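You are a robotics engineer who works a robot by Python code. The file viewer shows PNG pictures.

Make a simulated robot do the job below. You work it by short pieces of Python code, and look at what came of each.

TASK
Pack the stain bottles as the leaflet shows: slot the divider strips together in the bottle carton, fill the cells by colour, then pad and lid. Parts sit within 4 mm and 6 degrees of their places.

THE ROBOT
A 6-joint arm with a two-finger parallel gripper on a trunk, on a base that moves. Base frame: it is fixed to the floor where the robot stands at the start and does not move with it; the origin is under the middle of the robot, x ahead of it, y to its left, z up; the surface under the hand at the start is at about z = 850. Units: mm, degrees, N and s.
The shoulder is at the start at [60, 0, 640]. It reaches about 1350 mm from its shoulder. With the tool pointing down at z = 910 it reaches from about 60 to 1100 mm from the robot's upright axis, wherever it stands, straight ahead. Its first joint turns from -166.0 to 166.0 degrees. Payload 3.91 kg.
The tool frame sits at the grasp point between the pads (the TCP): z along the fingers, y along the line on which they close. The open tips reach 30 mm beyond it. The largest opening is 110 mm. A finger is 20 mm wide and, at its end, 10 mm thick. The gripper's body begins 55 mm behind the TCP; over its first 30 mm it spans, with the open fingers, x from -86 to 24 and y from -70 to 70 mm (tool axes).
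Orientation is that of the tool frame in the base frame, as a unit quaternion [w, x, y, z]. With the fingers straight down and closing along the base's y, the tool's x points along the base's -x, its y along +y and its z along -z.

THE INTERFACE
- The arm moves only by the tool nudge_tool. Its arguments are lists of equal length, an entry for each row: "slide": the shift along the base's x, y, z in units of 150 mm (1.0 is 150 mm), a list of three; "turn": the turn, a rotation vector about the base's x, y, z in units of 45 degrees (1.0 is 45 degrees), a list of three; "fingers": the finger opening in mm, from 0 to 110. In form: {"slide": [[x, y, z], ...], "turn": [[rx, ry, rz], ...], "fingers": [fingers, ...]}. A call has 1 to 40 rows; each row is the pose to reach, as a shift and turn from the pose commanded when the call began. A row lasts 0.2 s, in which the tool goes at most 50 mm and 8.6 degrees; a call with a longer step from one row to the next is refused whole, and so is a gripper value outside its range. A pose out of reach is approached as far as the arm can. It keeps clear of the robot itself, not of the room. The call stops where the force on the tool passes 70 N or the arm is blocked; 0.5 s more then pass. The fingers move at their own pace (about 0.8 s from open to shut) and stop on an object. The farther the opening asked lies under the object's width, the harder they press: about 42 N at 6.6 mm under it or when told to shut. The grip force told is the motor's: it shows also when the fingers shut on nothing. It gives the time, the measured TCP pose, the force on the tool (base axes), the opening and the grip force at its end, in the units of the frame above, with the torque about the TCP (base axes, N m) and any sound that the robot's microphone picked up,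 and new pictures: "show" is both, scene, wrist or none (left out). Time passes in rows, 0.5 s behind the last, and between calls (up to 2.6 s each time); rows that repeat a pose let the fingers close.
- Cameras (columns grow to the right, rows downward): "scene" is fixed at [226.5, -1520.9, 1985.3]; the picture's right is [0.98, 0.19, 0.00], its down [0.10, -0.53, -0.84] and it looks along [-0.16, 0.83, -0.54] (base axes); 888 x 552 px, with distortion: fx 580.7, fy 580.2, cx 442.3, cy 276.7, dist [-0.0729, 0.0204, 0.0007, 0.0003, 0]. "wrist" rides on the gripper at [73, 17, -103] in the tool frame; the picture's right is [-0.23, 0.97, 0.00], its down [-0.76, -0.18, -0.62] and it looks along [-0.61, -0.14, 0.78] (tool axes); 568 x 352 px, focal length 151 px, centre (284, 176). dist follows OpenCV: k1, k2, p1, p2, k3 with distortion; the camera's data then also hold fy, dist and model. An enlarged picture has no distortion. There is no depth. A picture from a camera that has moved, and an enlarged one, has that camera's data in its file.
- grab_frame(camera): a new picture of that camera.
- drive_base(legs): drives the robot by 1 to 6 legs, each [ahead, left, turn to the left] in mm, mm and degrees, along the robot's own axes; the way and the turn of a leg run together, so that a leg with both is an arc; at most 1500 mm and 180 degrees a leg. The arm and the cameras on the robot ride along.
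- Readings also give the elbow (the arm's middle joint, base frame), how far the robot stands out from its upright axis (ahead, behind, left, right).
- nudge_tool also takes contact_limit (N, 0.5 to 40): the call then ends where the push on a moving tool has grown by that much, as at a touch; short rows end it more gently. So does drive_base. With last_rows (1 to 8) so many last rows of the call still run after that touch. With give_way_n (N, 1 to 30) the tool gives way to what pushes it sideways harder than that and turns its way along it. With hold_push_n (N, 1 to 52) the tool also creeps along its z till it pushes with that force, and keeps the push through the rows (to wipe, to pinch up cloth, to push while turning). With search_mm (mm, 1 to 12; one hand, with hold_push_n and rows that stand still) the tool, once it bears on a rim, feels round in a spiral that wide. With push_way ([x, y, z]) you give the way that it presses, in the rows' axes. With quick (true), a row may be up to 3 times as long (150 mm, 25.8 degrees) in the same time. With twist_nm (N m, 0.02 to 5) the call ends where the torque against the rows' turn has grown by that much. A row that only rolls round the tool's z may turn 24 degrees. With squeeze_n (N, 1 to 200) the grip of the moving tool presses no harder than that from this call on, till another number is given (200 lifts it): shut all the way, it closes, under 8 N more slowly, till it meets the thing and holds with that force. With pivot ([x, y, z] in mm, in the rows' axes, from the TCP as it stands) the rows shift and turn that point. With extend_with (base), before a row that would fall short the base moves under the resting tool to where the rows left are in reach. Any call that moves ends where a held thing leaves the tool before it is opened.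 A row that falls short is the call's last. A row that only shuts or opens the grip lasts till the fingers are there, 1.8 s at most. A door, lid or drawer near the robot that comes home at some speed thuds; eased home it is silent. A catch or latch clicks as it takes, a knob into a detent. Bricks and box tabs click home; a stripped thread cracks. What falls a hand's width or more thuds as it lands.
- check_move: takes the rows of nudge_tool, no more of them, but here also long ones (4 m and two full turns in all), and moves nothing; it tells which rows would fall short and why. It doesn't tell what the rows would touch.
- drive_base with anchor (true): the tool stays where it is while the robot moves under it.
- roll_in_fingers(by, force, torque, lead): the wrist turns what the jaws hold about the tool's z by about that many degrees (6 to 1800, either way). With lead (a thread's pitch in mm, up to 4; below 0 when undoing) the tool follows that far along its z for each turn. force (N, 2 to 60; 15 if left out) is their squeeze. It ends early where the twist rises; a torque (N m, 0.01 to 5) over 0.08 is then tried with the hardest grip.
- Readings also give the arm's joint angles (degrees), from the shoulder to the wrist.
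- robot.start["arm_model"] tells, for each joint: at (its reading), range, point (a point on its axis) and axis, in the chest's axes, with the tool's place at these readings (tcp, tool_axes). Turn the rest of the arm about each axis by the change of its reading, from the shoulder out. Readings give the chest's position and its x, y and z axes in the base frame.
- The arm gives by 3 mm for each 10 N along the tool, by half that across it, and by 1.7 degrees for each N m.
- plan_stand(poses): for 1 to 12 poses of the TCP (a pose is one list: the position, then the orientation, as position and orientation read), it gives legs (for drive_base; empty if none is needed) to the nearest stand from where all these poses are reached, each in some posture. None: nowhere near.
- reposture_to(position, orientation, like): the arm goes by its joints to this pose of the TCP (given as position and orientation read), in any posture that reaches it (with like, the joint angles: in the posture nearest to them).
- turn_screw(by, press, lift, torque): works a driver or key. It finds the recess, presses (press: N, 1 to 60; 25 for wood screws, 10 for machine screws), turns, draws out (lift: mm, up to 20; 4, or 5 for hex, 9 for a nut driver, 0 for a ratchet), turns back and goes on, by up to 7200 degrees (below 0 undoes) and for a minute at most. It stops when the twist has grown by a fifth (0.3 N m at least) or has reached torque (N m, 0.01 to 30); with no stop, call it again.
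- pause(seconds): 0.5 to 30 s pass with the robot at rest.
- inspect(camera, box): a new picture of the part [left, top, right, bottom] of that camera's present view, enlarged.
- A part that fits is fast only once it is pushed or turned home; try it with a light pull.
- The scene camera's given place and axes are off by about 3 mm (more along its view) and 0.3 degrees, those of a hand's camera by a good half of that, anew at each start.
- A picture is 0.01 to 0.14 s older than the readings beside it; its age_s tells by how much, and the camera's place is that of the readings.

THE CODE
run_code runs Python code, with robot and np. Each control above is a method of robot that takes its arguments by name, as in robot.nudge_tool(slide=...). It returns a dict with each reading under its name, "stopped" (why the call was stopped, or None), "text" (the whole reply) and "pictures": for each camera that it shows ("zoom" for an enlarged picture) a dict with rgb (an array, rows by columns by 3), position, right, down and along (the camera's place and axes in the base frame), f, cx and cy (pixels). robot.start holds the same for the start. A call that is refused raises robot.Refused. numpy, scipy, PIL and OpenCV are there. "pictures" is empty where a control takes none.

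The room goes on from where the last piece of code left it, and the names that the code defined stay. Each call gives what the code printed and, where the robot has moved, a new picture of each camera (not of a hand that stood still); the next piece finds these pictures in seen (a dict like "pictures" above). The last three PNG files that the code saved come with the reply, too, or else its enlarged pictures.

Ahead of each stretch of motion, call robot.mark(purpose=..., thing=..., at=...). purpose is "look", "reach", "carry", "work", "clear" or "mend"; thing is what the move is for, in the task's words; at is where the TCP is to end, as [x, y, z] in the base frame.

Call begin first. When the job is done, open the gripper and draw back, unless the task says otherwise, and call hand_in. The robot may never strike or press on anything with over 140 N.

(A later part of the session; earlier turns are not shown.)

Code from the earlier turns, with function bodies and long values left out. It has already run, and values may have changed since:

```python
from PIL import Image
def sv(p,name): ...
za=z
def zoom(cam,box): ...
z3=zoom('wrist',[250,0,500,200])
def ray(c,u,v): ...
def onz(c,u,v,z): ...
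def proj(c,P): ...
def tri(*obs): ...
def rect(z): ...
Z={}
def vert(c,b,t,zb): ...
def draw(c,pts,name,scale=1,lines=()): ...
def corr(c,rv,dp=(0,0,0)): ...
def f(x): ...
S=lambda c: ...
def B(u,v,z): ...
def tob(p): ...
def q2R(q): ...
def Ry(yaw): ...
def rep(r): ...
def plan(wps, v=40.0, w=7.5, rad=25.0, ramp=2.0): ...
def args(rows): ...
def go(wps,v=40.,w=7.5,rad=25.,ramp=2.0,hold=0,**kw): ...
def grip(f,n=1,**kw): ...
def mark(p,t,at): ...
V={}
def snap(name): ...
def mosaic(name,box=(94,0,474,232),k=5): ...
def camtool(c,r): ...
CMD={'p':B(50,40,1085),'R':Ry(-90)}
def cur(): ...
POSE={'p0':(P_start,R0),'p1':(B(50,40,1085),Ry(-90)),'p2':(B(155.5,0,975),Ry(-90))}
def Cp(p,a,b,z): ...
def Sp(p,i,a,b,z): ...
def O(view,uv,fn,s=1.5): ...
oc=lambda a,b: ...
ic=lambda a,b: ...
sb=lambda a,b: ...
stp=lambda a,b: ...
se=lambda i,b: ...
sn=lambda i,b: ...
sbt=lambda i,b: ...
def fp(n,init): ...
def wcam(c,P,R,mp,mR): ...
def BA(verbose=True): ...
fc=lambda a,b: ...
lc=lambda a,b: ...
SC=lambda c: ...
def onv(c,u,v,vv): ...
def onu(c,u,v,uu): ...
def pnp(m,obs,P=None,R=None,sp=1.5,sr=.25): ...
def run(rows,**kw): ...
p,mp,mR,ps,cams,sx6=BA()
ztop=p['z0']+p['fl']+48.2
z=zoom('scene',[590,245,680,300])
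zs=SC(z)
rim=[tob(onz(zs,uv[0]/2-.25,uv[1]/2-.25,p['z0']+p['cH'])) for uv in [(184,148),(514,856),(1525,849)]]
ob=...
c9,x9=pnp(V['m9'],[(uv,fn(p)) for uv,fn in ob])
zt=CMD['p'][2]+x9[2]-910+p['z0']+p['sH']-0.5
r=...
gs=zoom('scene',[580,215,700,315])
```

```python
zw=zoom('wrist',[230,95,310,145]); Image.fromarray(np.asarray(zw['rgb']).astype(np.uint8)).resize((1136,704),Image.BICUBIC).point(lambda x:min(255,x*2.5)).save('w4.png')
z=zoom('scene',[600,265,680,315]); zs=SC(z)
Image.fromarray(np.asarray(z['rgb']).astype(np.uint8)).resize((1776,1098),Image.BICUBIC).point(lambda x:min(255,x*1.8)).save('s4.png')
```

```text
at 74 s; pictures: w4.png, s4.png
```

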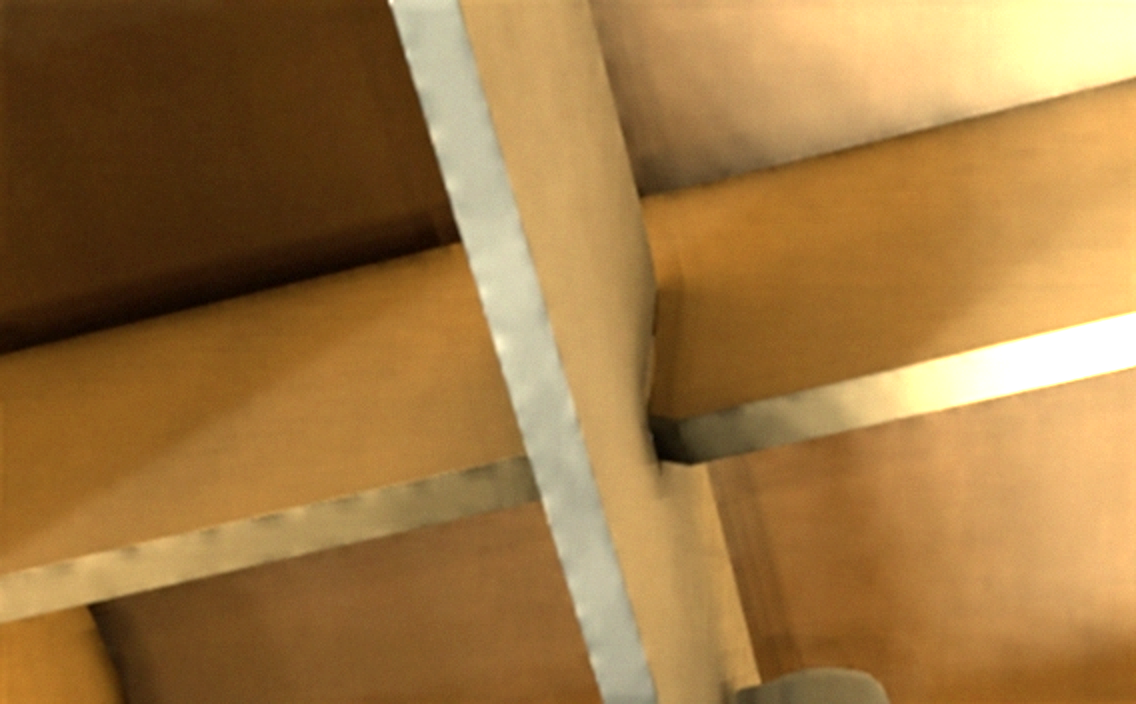

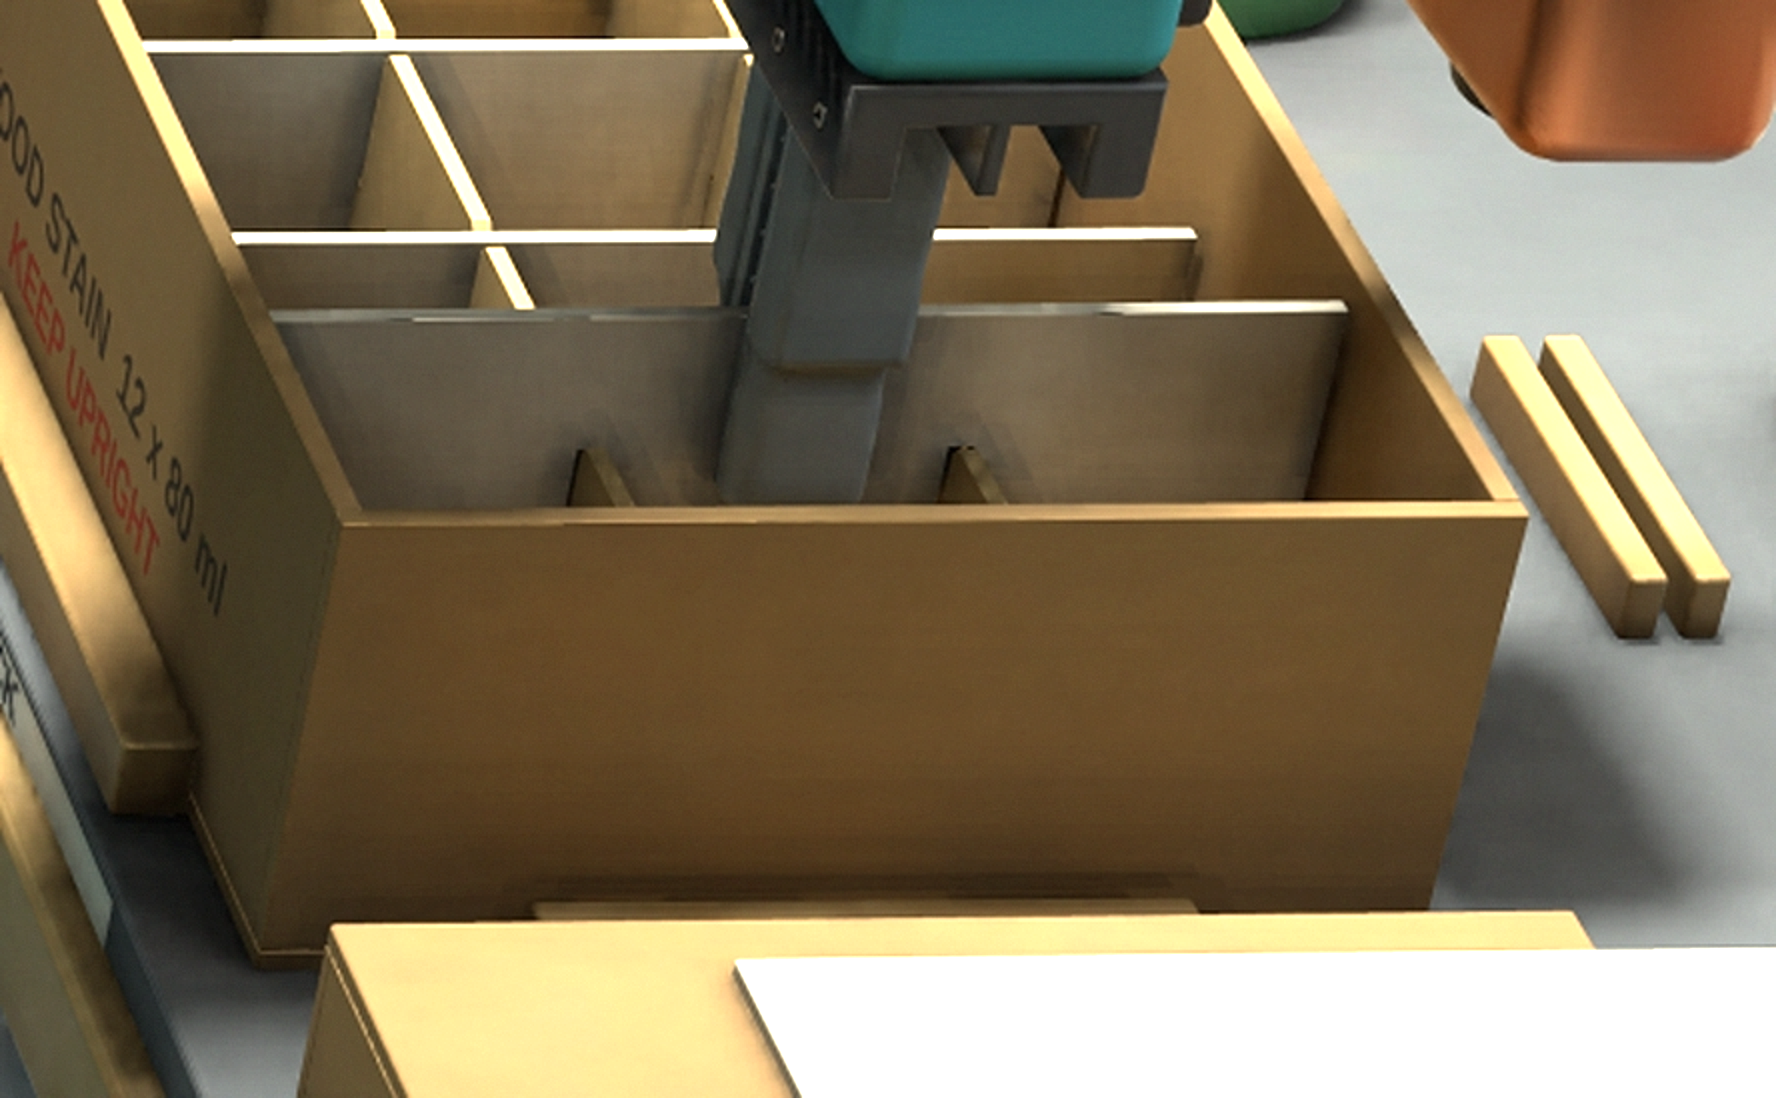

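```python
r=go([(B(2.2,-57.0,937),None,0),(B(2.2,-57.0,913),None,0)],v=4,rad=1,ramp=2,contact_limit=7)
gs=zoom('scene',[580,215,700,315]); sv(gs,'s3.png')
```

```text
t 76.5 uvz [  0.16 -57.38 916.  ] ypr [0.09 0.1  0.13] F [2.3 0.1 3.3] M [-0.03  0.07  0.01] gap 2.3 grip 42.7 stop None []
   cmd [  2.2 -57.  913. ]
at 76 s; pictures: scene, wrist, s3.png
```

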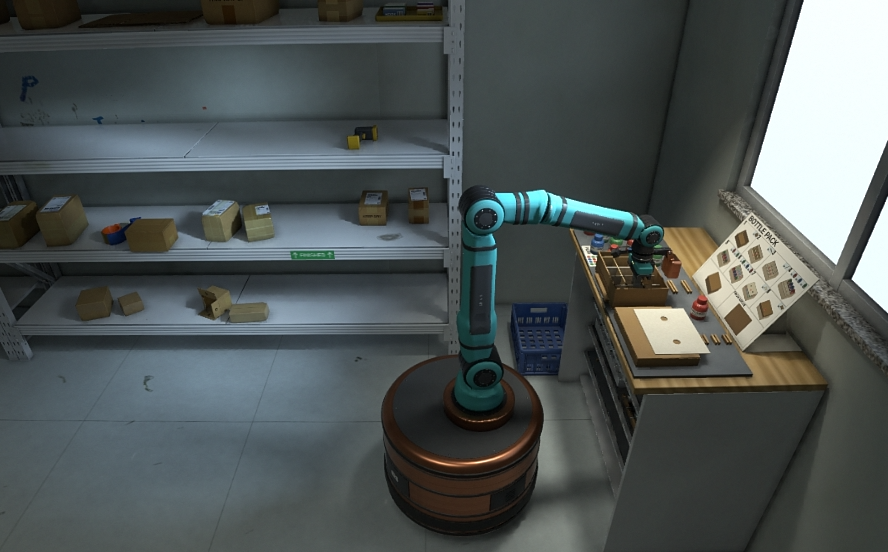

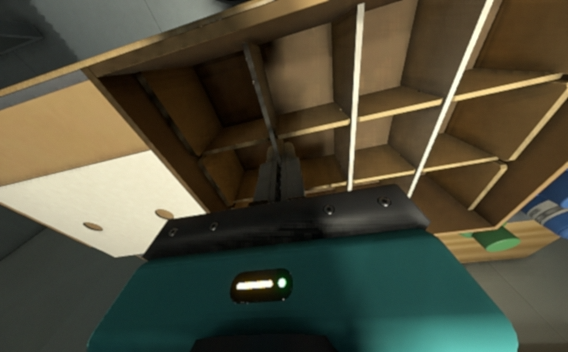

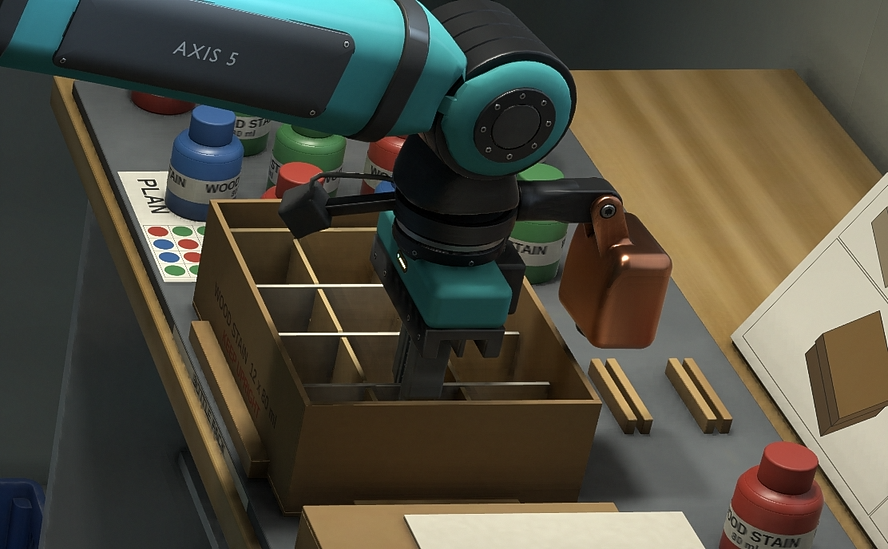

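```python
sa=SC(za); c6b=wcam(V['m6b'],*ps['p6'],mp,mR); c0=wcam(z3,*ps['p0'],mp,mR)
SCN=dict(R1=(174,88),G1=(238,124),B1=(326,96),G2=(437,104),B2=(493,148),B3=(208,180),G3=(301,173),R2=(388,174),R3=(287,233),B4=(393,224),G4=(504,234))
M6=dict(R3=(325,510),G3=(755,574),B4=(320,821),R2=(611,824),B2=(633,1020),G2=(936,943),B3=(925,118))
M0=dict(R1=(465,38),G1=(356,137),B3=(236,133),R3=(161,217),G3=(262,208),B1=(406,203),G2=(376,274),B4=(196,273),G4=(199,323))
for k in SCN:
    o=[(sa,*SCN[k])]+([(c6b,*M6[k])] if k in M6 else [])+([(c0,*M0[k])] if k in M0 else [])
    q,e=tri(*o); print(k,tob(q).round(1),e, [tob(onz(*x,936)).round(1)[:2] for x in o])
print('R4',tob(onz(SC(Z['lid']),653,19,936)))
# sizes
for uv in [(483,257),(525,257),(460,290),(532,290)]: print(tob(onv(sa,*uv,170)).round(1))
z=zoom('scene',[685,290,720,320]); Image.fromarray(np.asarray(z['rgb']).astype(np.uint8)).save('bot.png'); zr=SC(z); print(z['f'])
```

```text
R1 [-42.8 408.3 930.1] [0.0, 0.0] [array([-46.2, 396.7]), array([-44.3, 403.1])]
G1 [ -8.3 340.  932.9] [0.2, 0.2] [array([ -9.9, 334.2]), array([ -9.7, 338. ])]
B1 [ 75.1 390.7 931. ] [0.4, 0.4] [array([ 72.1, 381.4]), array([ 71.1, 386.4])]
G2 [159.2 375.2 930.3] [1.4, 1.2, 2.4] [array([156.5, 366.6]), array([152.9, 365.3]), array([150.2, 369.8])]
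B2 [180.9 300.9 930.3] [1.1, 1.1] [array([177.4, 292.4]), array([170.6, 291.6])]
B3 [-53.2 247.9 934.1] [0.5, 1.1, 0.6] [array([-54.9, 243.6]), array([-52.6, 247. ]), array([-54.1, 246.9])]
G3 [ 20.8 260.6 932.4] [0.1, 0.5, 0.5] [array([ 18.5, 253.8]), array([ 19.3, 257. ]), array([ 18.4, 259.3])]
R2 [ 86.  256.4 933.2] [0.2, 0.2] [array([ 84.2, 251.6]), array([ 83.2, 253.2])]
R3 [-13.6 167.3 933.7] [0.7, 0.5, 0.5] [array([-15.9, 162.5]), array([-14.2, 166.6]), array([-14.1, 167. ])]
B4 [ 67.9 181.9 931.4] [0.9, 0.8, 1.6] [array([ 65.8, 175. ]), array([ 64.9, 178.7]), array([ 62.9, 182. ])]
G4 [145.  166.  931.3] [1.2, 1.2] [array([142.9, 159.4]), array([138.8, 166. ])]
R4 [ 183.27892617 -166.91746246  936.        ]
[135.9 170.  910.3]
[167.2 170.  910.1]
[124.4 170.  881.8]
[178.4 170.  881.5]
8739.4
at 76 s; pictures: bot.png
```

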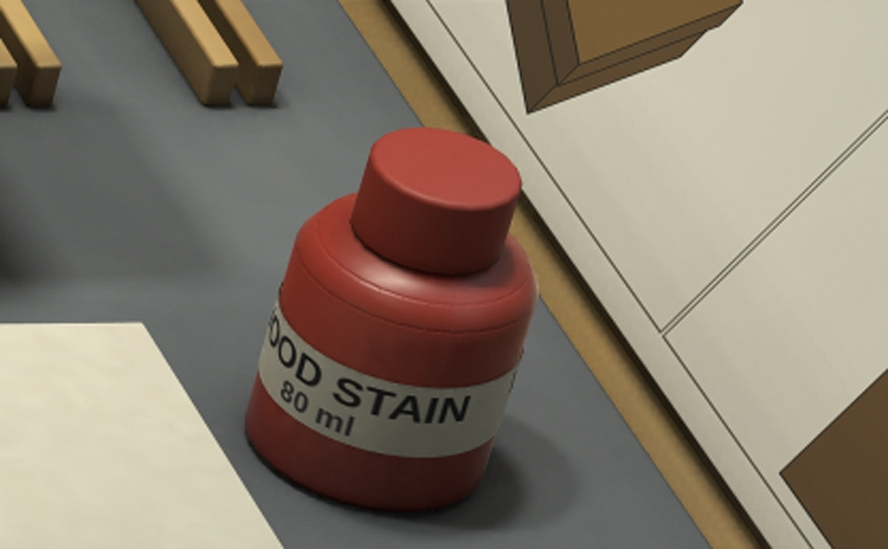

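```python
def circ(cn,r,z,n=48):
    a=np.linspace(0,2*np.pi,n+1); P=[np.array([cn[0]+r*np.cos(t),cn[1]+r*np.sin(t),z]) for t in a]; return list(zip(P[:-1],P[1:]))
q=onz(zr,447,167,932.3); print(tob(q))
draw(zr,[],'bot.png',2,lines=circ(q,14,932.3)+circ(q,14,915.5)+circ(q,24,860.5)+circ(q,24,906))
BOT={}
for k in SCN:
    o=[(sa,*SCN[k])]+([(c6b,*M6[k])] if k in M6 else [])+([(c0,*M0[k])] if k in M0 else [])
    BOT[k]=np.mean([tob(onz(*x,932.3)) for x in o],0)[:2]
BOT['R4']=tob(q)[:2]
print({k:v.round(1) for k,v in BOT.items()})
L=[]
for k in BOT: P=B(*BOT[k],0); L+=circ(P,14,932.3)+circ(P,24,860.5)
draw(c6b,[],'ov.png',1,lines=[l for l in L if (l[0]-c6b['position'])@c6b['along']>30])
```

```text
[ 186.13246163 -162.27486387  932.3       ]
{'R1': array([-43.7, 405.1]), 'G1': array([ -7.9, 340.8]), 'B1': array([ 74.2, 389. ]), 'G2': array([157.1, 372.7]), 'B2': array([178.2, 297.9]), 'B3': array([-52.7, 249.7]), 'G3': array([ 20.8, 260.7]), 'R2': array([ 86.8, 257.8]), 'R3': array([-13. , 168.2]), 'B4': array([ 67.2, 181.6]), 'G4': array([144. , 165.8]), 'R4': array([ 186.1, -162.3])}
at 76 s; pictures: bot.png, ov.png
```

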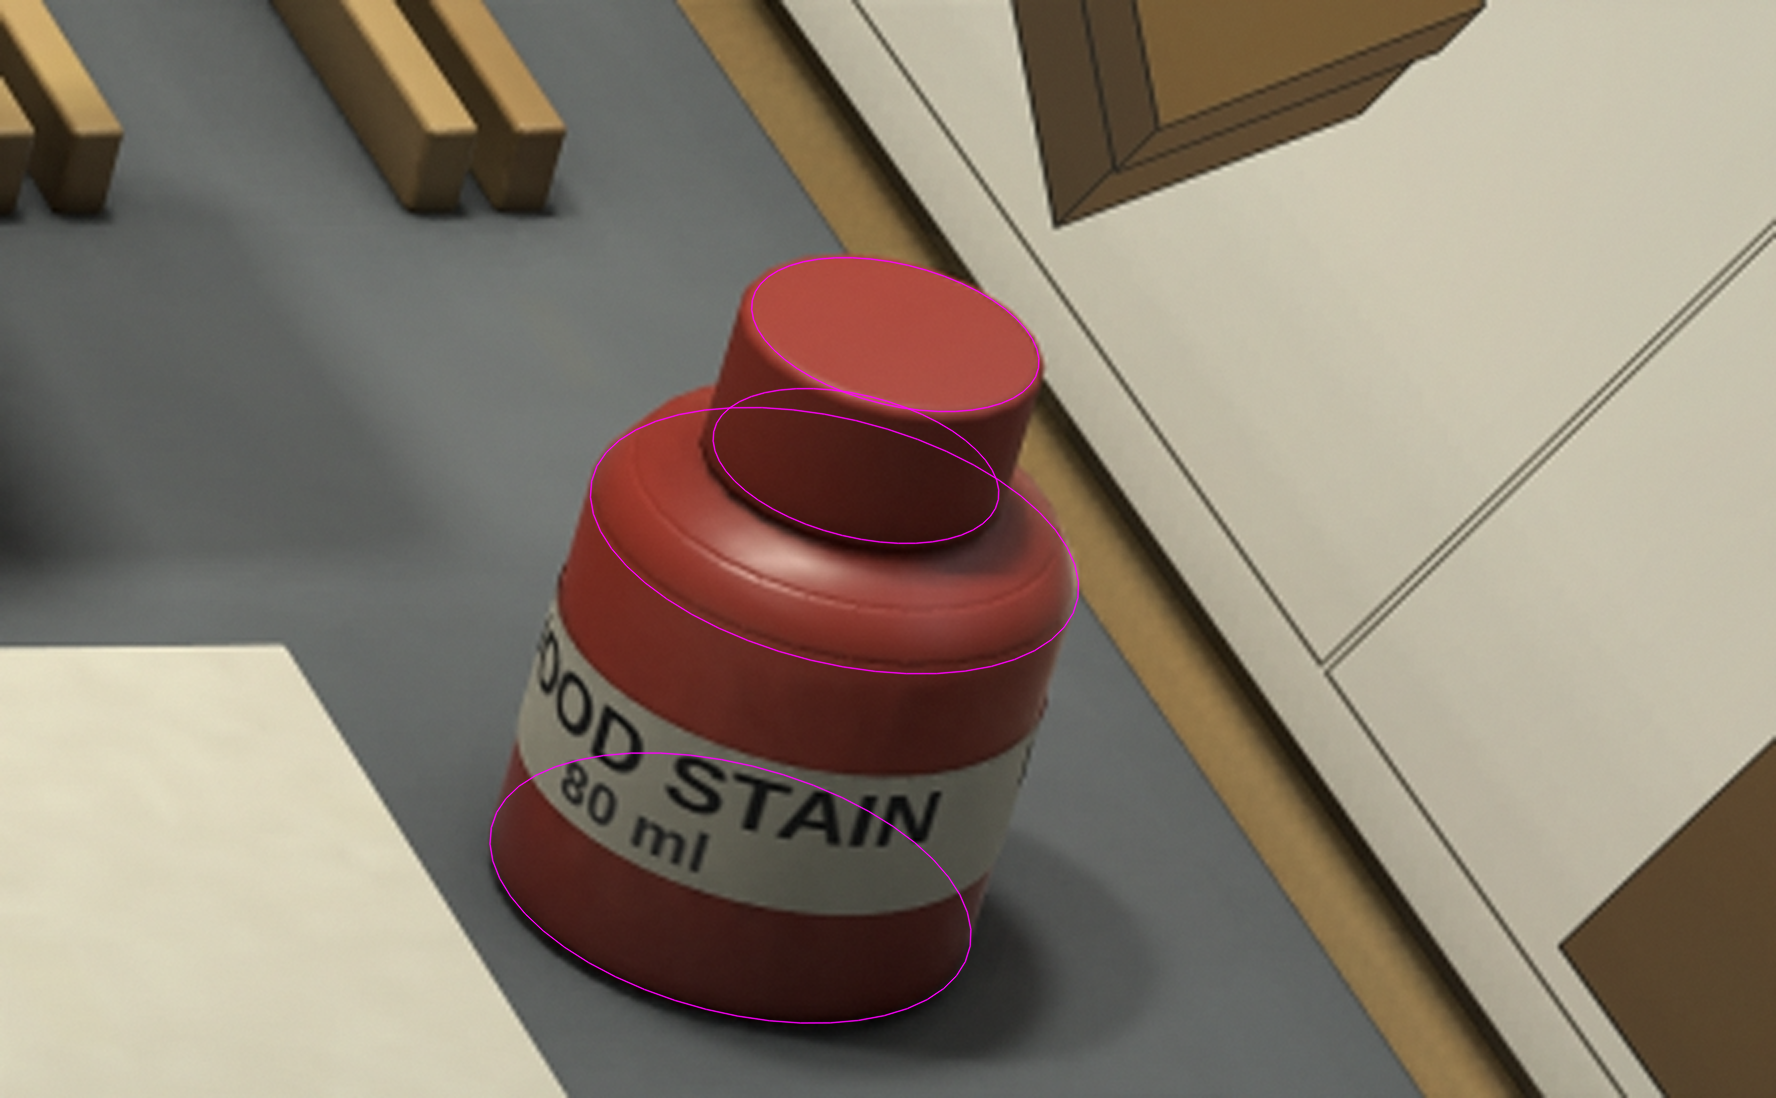

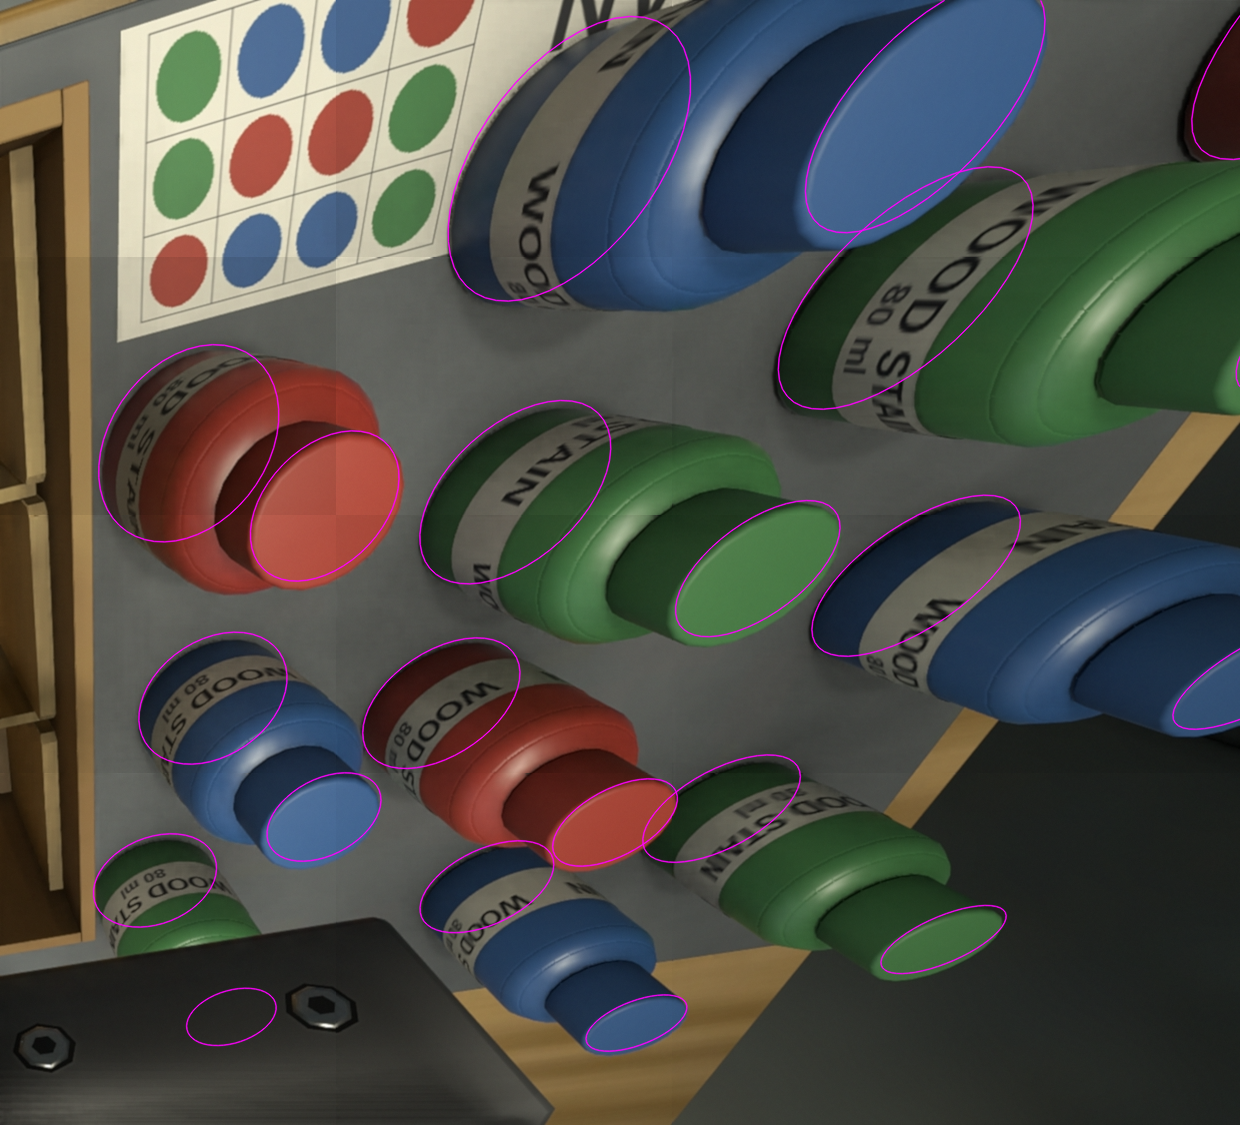

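```python
mark('clear','third cross divider strip',B(2.2,-57,990))
r=grip(18)
bu,bv=BOT['R4']+[0.2,-0.9]
mark('reach','red stain bottle',B(bu,bv,948))
r=go([(B(2.2,-57,975),None,18),(B(2.2,-57,1005),None,22),(B(bu,bv,1005),None,48),(B(bu,bv,985),None,48)],rad=25,v=42)
m=mosaic('m10',(170,20,400,200),4)
cc=wcam(m,CMD['p'],CMD['R'],mp,mR); P=B(bu,bv,0)
draw(cc,[],'m10.png',1,lines=circ(P,14.3,932.3)+circ(P,24,860.5)+circ(P,24,906))
gs=zoom('scene',[580,215,700,315]); sv(gs,'s3.png')
```

```text
t 77.0 uvz [  0.69 -57.8  914.4 ] ypr [-0.02  0.1   0.13] F [ 0.5  0.1 -0.4] M [-0.02  0.   -0.01] gap 18.3 grip 0.0 stop None []
   cmd [  2.2 -57.  913. ]
t 79.6 uvz [ 186.52 -163.16  986.9 ] ypr [ 0.21  0.01 -0.11] F [-1.5 -0.5 -0.8] M [0.   0.   0.02] gap 47.8 grip 0.0 stop None []
   cmd [ 186.33 -163.17  985.  ]
at 80 s; pictures: scene, wrist, m10.png, s3.png
```

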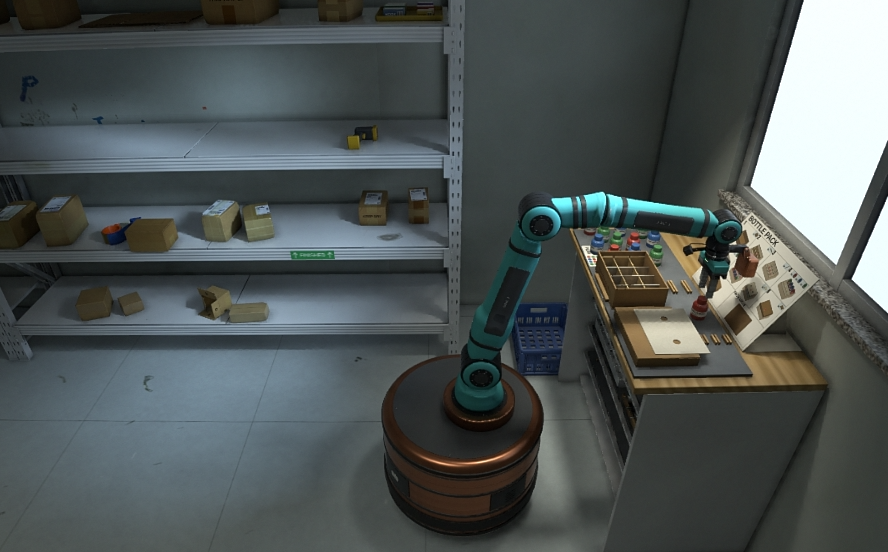

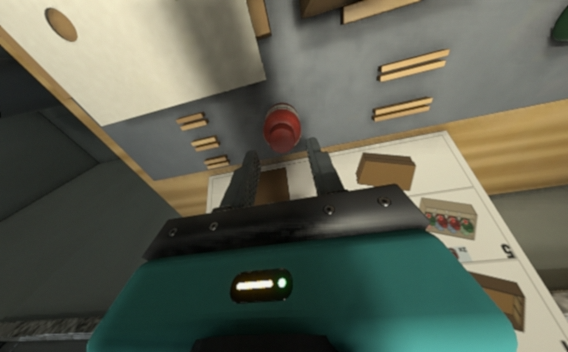

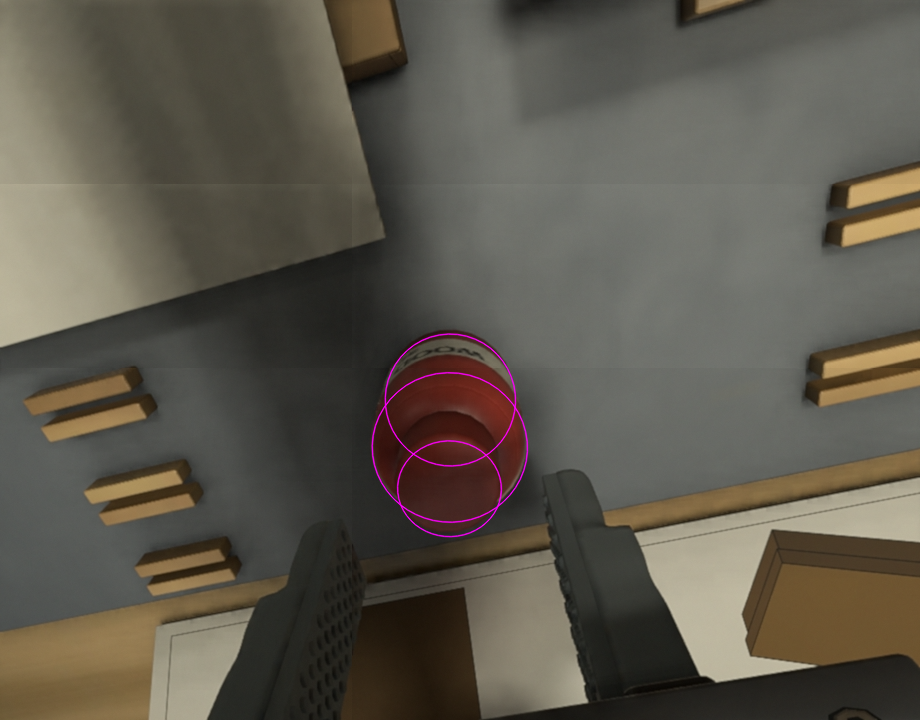

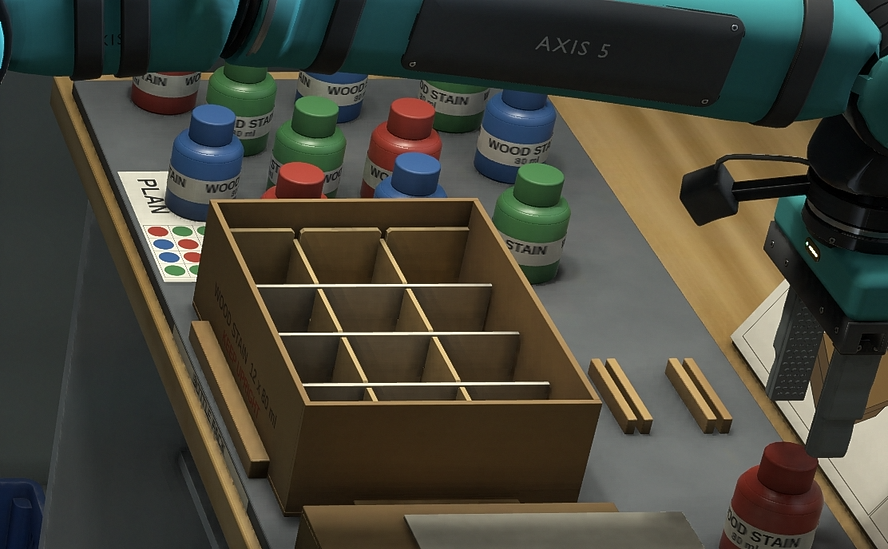

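```python
CU,CV=2.0,-0.3
def cell(i,j): return CU+56.4*i, CV+0.2+{0:85,1:28.35,2:-28.35,3:-85}[j]
r=go([(B(bu-0.5,bv,948),None,44)],v=25)
r=grip(22)
cu_,cv_=cell(1,3)
mark('carry','red stain bottle',B(cu_,cv_,952))
r=go([(B(bu-0.5,bv,1052),None,22),(B(cu_,cv_,1052),None,22),(B(cu_,cv_,1036),None,22)],rad=25,v=42)
m=mosaic('m11',(150,0,420,216),4.5)
gs=zoom('scene',[580,215,700,315]); sv(gs,'s3.png')
```

```text
t 80.9 uvz [ 186.23 -161.57  949.2 ] ypr [ 0.21  0.01 -0.11] F [-0.9  1.6  0.1] M [-0.04  0.03 -0.01] gap 44.7 grip 0.1 stop None []
   cmd [ 185.83 -163.17  948.  ]
t 81.4 uvz [ 185.4  -163.65  947.6 ] ypr [0.21 0.11 0.01] F [-0.4 -0.5  1.6] M [0.05 0.01 0.01] gap 28.7 grip 28.6 stop None []
   cmd [ 185.83 -163.17  948.  ]
t 84.3 uvz [  57.53  -84.87 1038.8 ] ypr [ 0.21  0.13 -0.1 ] F [-0.5 -0.2 -0.4] M [0.01 0.01 0.02] gap 28.4 grip 40.8 stop None []
   cmd [  58.4  -85.1 1036. ]
at 84 s; pictures: scene, wrist, m11.png, s3.png
```

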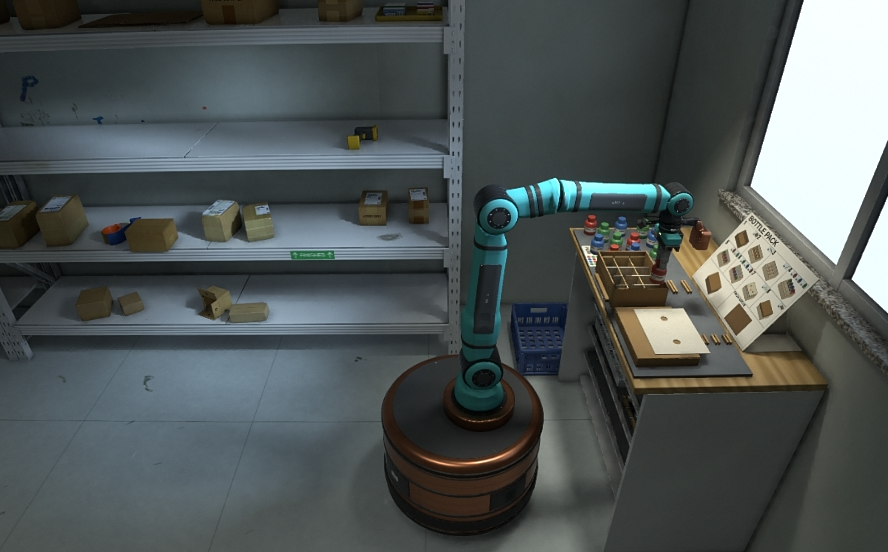

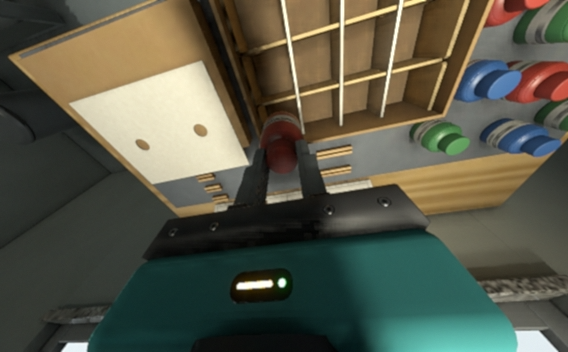

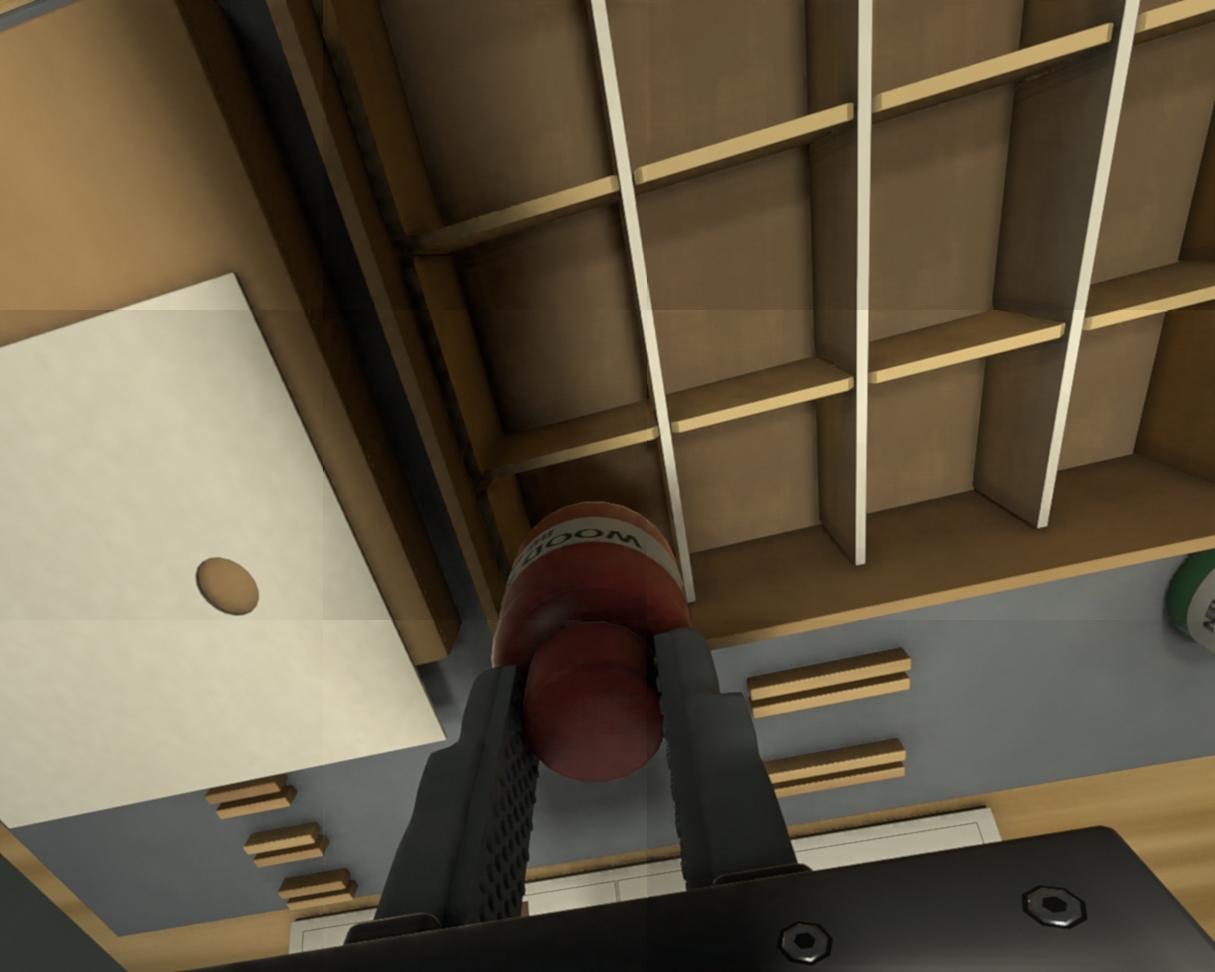

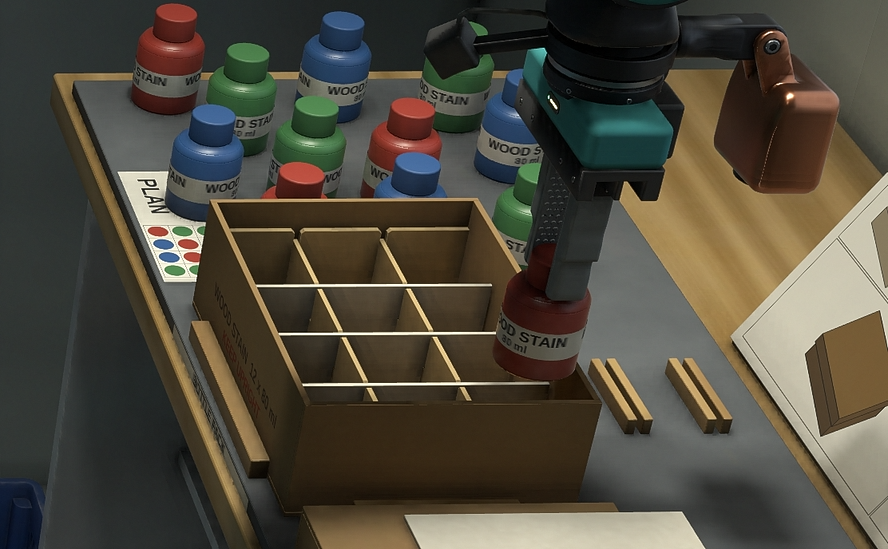

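```python
cc=wcam(V['m11'],CMD['p'],CMD['R'],mp,mR)
for uv in [(627,180),(864,108),(1126,27),(665,431),(862,380),(1074,326)]: print('cross',tob(onz(cc,*uv,912.8)).round(2))
for uv in [(750,640),(1150,549)]: print('wall',tob(onz(cc,*uv,940.6)).round(2))
P=CMD['p']
draw(cc,[],'m11.png',1,lines=circ(P,14.3,P[2]-15.7)+circ(P,24,P[2]-87.5)+circ(P,24,P[2]-42))
```

```text
cross [-26.52 -57.28 912.8 ]
cross [-26.42  -0.58 912.8 ]
cross [-26.55  56.32 912.8 ]
cross [ 30.22 -57.51 912.8 ]
cross [ 29.94  -0.65 912.8 ]
cross [ 29.87  55.81 912.8 ]
wall [ 88.74 -42.65 940.6 ]
wall [ 86.23  72.36 940.6 ]
at 84 s; pictures: m11.png
```

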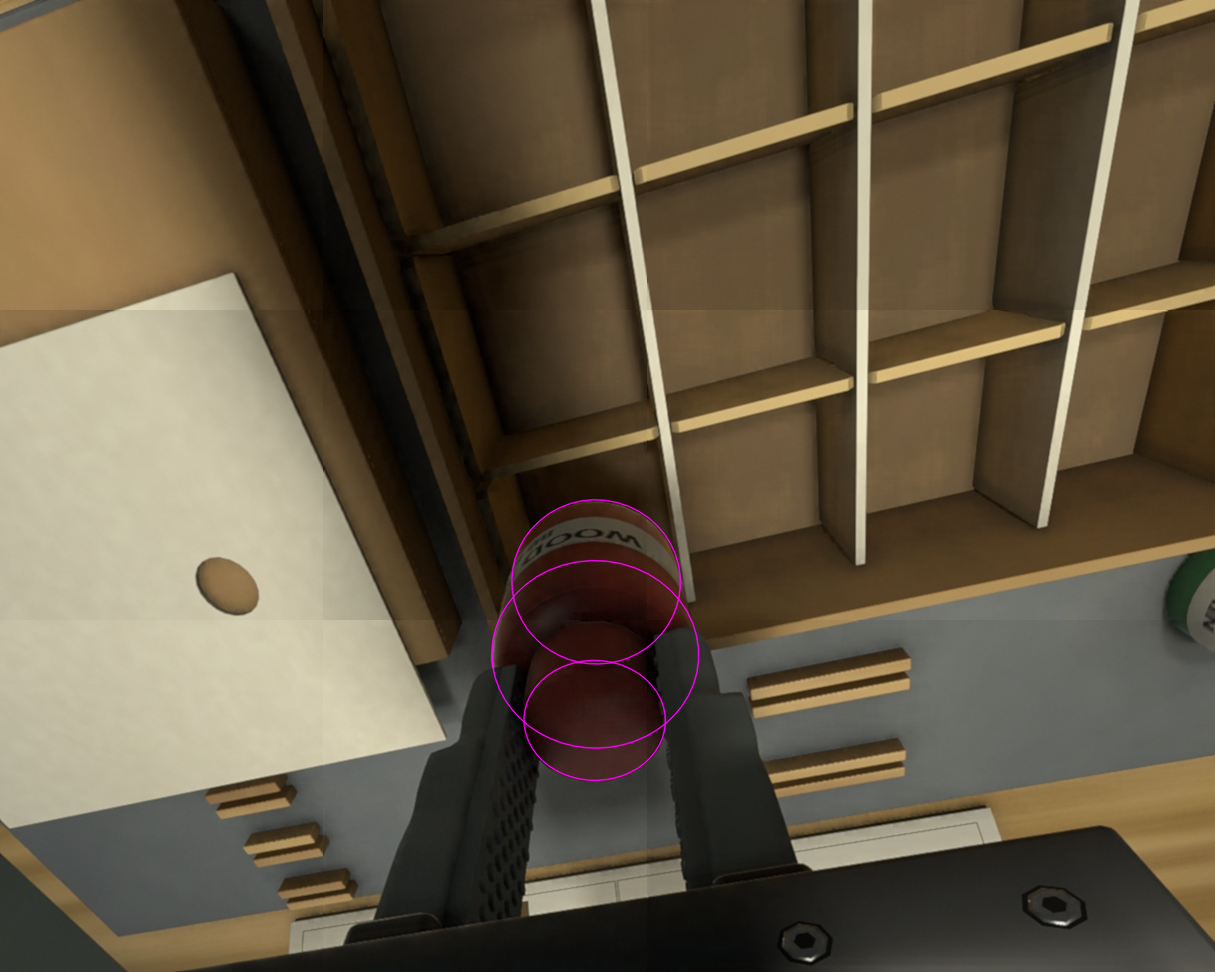

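```python
CU,CV=1.8,-0.7
NAME=dict(R='red',G='green',B='blue')
def lower(k,ij,du=0,dv=0):
    u,v=cell(*ij); u+=du; v+=dv
    r=go([(B(u,v,1032),None,22),(B(u,v,951.3),None,22)],v=5,rad=2,ramp=1,contact_limit=5)
    ok=CMD['p'][2]<955
    if ok:
        mark('clear',NAME[k[0]]+' stain bottle',B(u,v,1000)); grip(36)
    return ok
def fetch(k,ij):
    bu,bv=BOT[k]+[0,-0.7]; u0,v0,_=tob(CMD['p']); nm=NAME[k[0]]+' stain bottle'
    mark('reach',nm,B(bu,bv,948))
    r=go([(B(u0,v0,978),None,36),(B(u0,v0,1002),None,38),(B(bu,bv,1002),None,48),(B(bu,bv,948),None,46)],rad=24,v=42)
    assert r['stopped'] is None
    r=grip(22); assert 26<r['finger_gap']<32
    u,v=cell(*ij); mark('carry',nm,B(u,v,952))
    r=go([(B(bu,bv,1052),None,22),(B(u,v,1052),None,22),(B(u,v,1036),None,22)],rad=24,v=42)
    m=mosaic('mb',(200,50,370,190),5); cc=wcam(m,CMD['p'],CMD['R'],mp,mR); P=CMD['p']
    L=circ(P,14.3,P[2]-15.7)+circ(P,24,P[2]-87.5)
    for a in (-28.2,28.2): L.append((B(CU+a,CV-112,912.8),B(CU+a,CV+112,912.8)))
    for b in (-56.7,0,56.7): L.append((B(CU-82,CV+b,912.8),B(CU+82,CV+b,912.8)))
    draw(cc,[],'mb.png',1,lines=[(a+(b-a)*t,a+(b-a)*(t+.05)) for a,b in L[96:] for t in np.arange(0,1,.1)]+L[:96:2])
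if lower('R4',(1,3)): fetch('B4',(1,2))
```

```text
t 88.4 uvz [ 56.06 -86.1  953.  ] ypr [ 0.21  0.13 -0.1 ] F [-0.2 -1.1 -0.3] M [ 0.02  0.03 -0.01] gap 28.4 grip 41.5 stop None []
   cmd [ 58.2 -85.5 951.3]
t 88.9 uvz [ 55.96 -86.59 953.2 ] ypr [ 0.09  0.25 -0.2 ] F [-0.1  0.4  1.9] M [-0.02  0.05  0.  ] gap 35.2 grip 0.0 stop None []
   cmd [ 58.2 -85.5 951.3]
t 91.7 uvz [ 65.68 182.37 948.3 ] ypr [ 0.09  0.35 -0.08] F [-0.2  0.2 -0.5] M [-0.01 -0.01  0.02] gap 46.3 grip 0.1 stop None []
   cmd [ 67.23 180.86 948.  ]
t 92.4 uvz [ 65.78 182.86 947.9 ] ypr [ 0.09  0.13 -0.1 ] F [-0.5  0.9  1.1] M [0.   0.02 0.  ] gap 28.5 grip 25.9 stop None []
   cmd [ 67.23 180.86 948.  ]
t 95.0 uvz [  55.3   -29.62 1038.5 ] ypr [ 0.09  0.13 -0.1 ] F [-0.4  0.1 -1.3] M [-0.06 -0.03  0.03] gap 28.6 grip 41.0 stop None []
   cmd [  58.2   -28.85 1036.  ]
at 95 s; pictures: scene, wrist, mb.png
```

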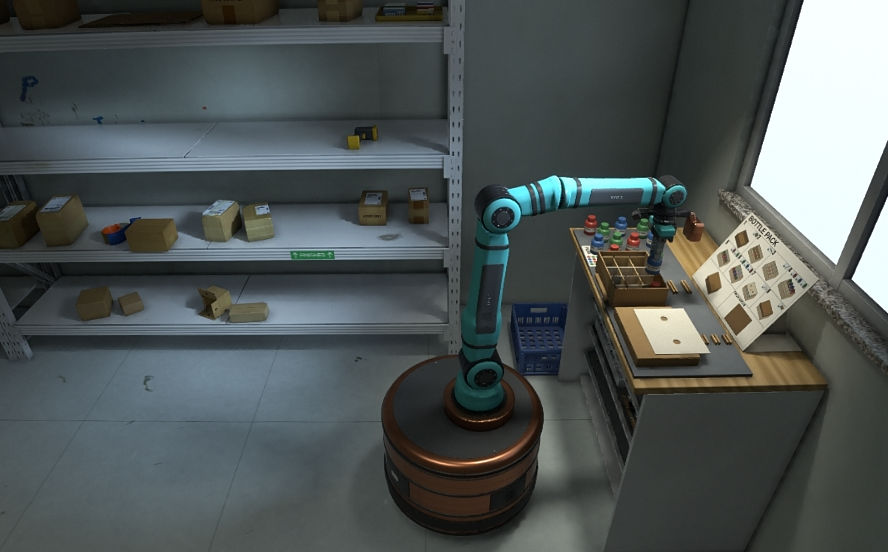

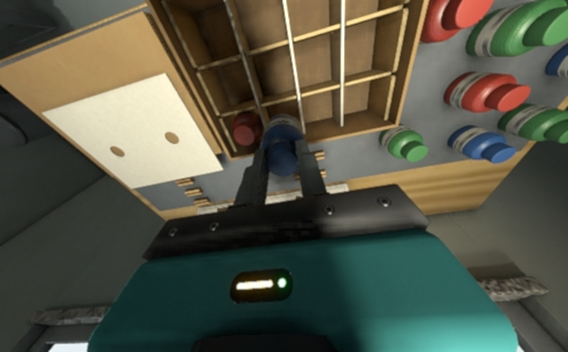

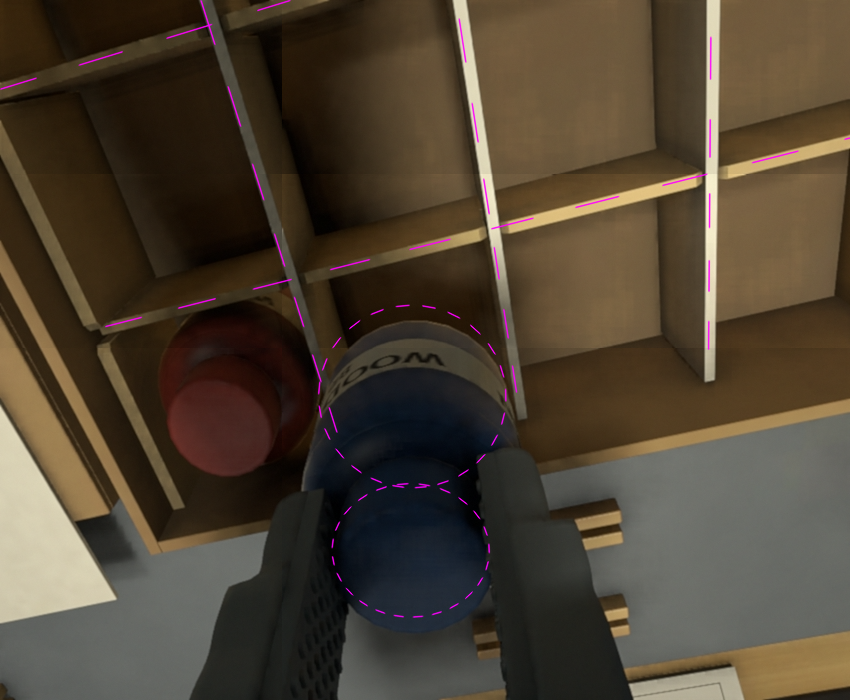

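```python
from scipy.ndimage import map_coordinates, gaussian_filter
def fitb(cc,u,v,ztop,rng=6,dvr=None,dz=0):
    im=np.sqrt(gaussian_filter(np.asarray(cc['rgb']).astype(float),(1,1,0))); H,Wd=im.shape[:2]
    def arcs(uu,vv,off):
        P=B(uu,vv,0); d=P[:2]-cc['position'][:2]; a0=np.arctan2(d[1],d[0]); out=[]
        for r_,z_,a in ((14.8,ztop-0.7,a0+np.linspace(-1.1,1.1,24)),(23.8,ztop-71,a0+np.pi+np.linspace(-.9,.9,16))):
            out.append(np.stack([P[0]+(r_+off)*np.cos(a),P[1]+(r_+off)*np.sin(a),np.full_like(a,z_)],1))
        return proj(cc,np.vstack(out))
    def sc(du,dv):
        A=arcs(u+du,v+dv,-.6);Bq=arcs(u+du,v+dv,.6); ok=(A[:,0]>1)&(A[:,0]<Wd-2)&(A[:,1]>1)&(A[:,1]<H-2)
        df=np.stack([map_coordinates(im[...,c],A.T[::-1],order=1)-map_coordinates(im[...,c],Bq.T[::-1],order=1) for c in range(3)],1)
        df=df-0.7*df.mean(1,keepdims=True)
        return (np.minimum(np.linalg.norm(df,axis=1),2)*ok).sum()
    dvr=rng if dvr is None else dvr
    best=max((sc(a,b),a,b) for a in np.arange(-rng,rng+.1,.5) for b in np.arange(-dvr,dvr+.1,.5))
    return best
def inhand():
    cc=wcam(V['mb'],CMD['p'],CMD['R'],mp,mR); u,v,z=tob(CMD['p']); s,du,dv=fitb(cc,u,v,z-15.7,6,1); print('in hand',round(s,1),du,dv); return du,dv
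print(inhand())
m=mosaic('mt',(370,0,568,190),5); cc=wcam(m,CMD['p'],CMD['R'],mp,mR); L=[]; NEW={}
for k in BOT:
    if k in ('R4','B4'): continue
    s,du,dv=fitb(cc,*BOT[k],932.3); print(k,BOT[k].round(1),round(s,1),du,dv,'scene only',tob(onz(sa,*SCN[k],932.3)).round(1)); NEW[k]=BOT[k]+[du,dv]
    P=B(*NEW[k],0); L+=(circ(P,14.8,931.6)+circ(P,23.8,861.3))[::2]
draw(cc,[],'ov.png',1,lines=[l for l in L if (l[0]-cc['position'])@cc['along']>30])
print('B4 scene only',tob(onz(sa,*SCN['B4'],932.3)).round(1))
```

```text
in hand 42.1 3.5 0.5
(np.float64(3.5), np.float64(0.5))
R1 [-43.7 405.1] 0.0 6.0 6.0 scene only [-44.  403.9 932.3]
G1 [ -7.9 340.8] 1.8 5.0 0.0 scene only [ -7.6 341.3 932.3]
B1 [ 74.2 389. ] 23.1 3.5 -0.5 scene only [ 74.6 388.6 932.3]
G2 [157.1 372.7] 28.0 6.0 0.0 scene only [159.4 373.7 932.3]
B2 [178.2 297.9] 58.8 5.0 2.0 scene only [180.3 299.3 932.3]
B3 [-52.7 249.7] 0.0 6.0 6.0 scene only [-52.8 250.3 932.3]
G3 [ 20.8 260.7] 34.5 4.0 -0.5 scene only [ 20.9 260.6 932.3]
R2 [ 86.8 257.8] 65.6 3.5 0.5 scene only [ 86.8 258.3 932.3]
R3 [-13.  168.2] 37.4 3.0 1.5 scene only [-13.6 168.9 932.3]
G4 [144.  165.8] 39.4 4.5 0.0 scene only [145.7 165.8 932.3]
B4 scene only [ 68.4 181.5 932.3]
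at 95 s; pictures: mt.png, ov.png
```

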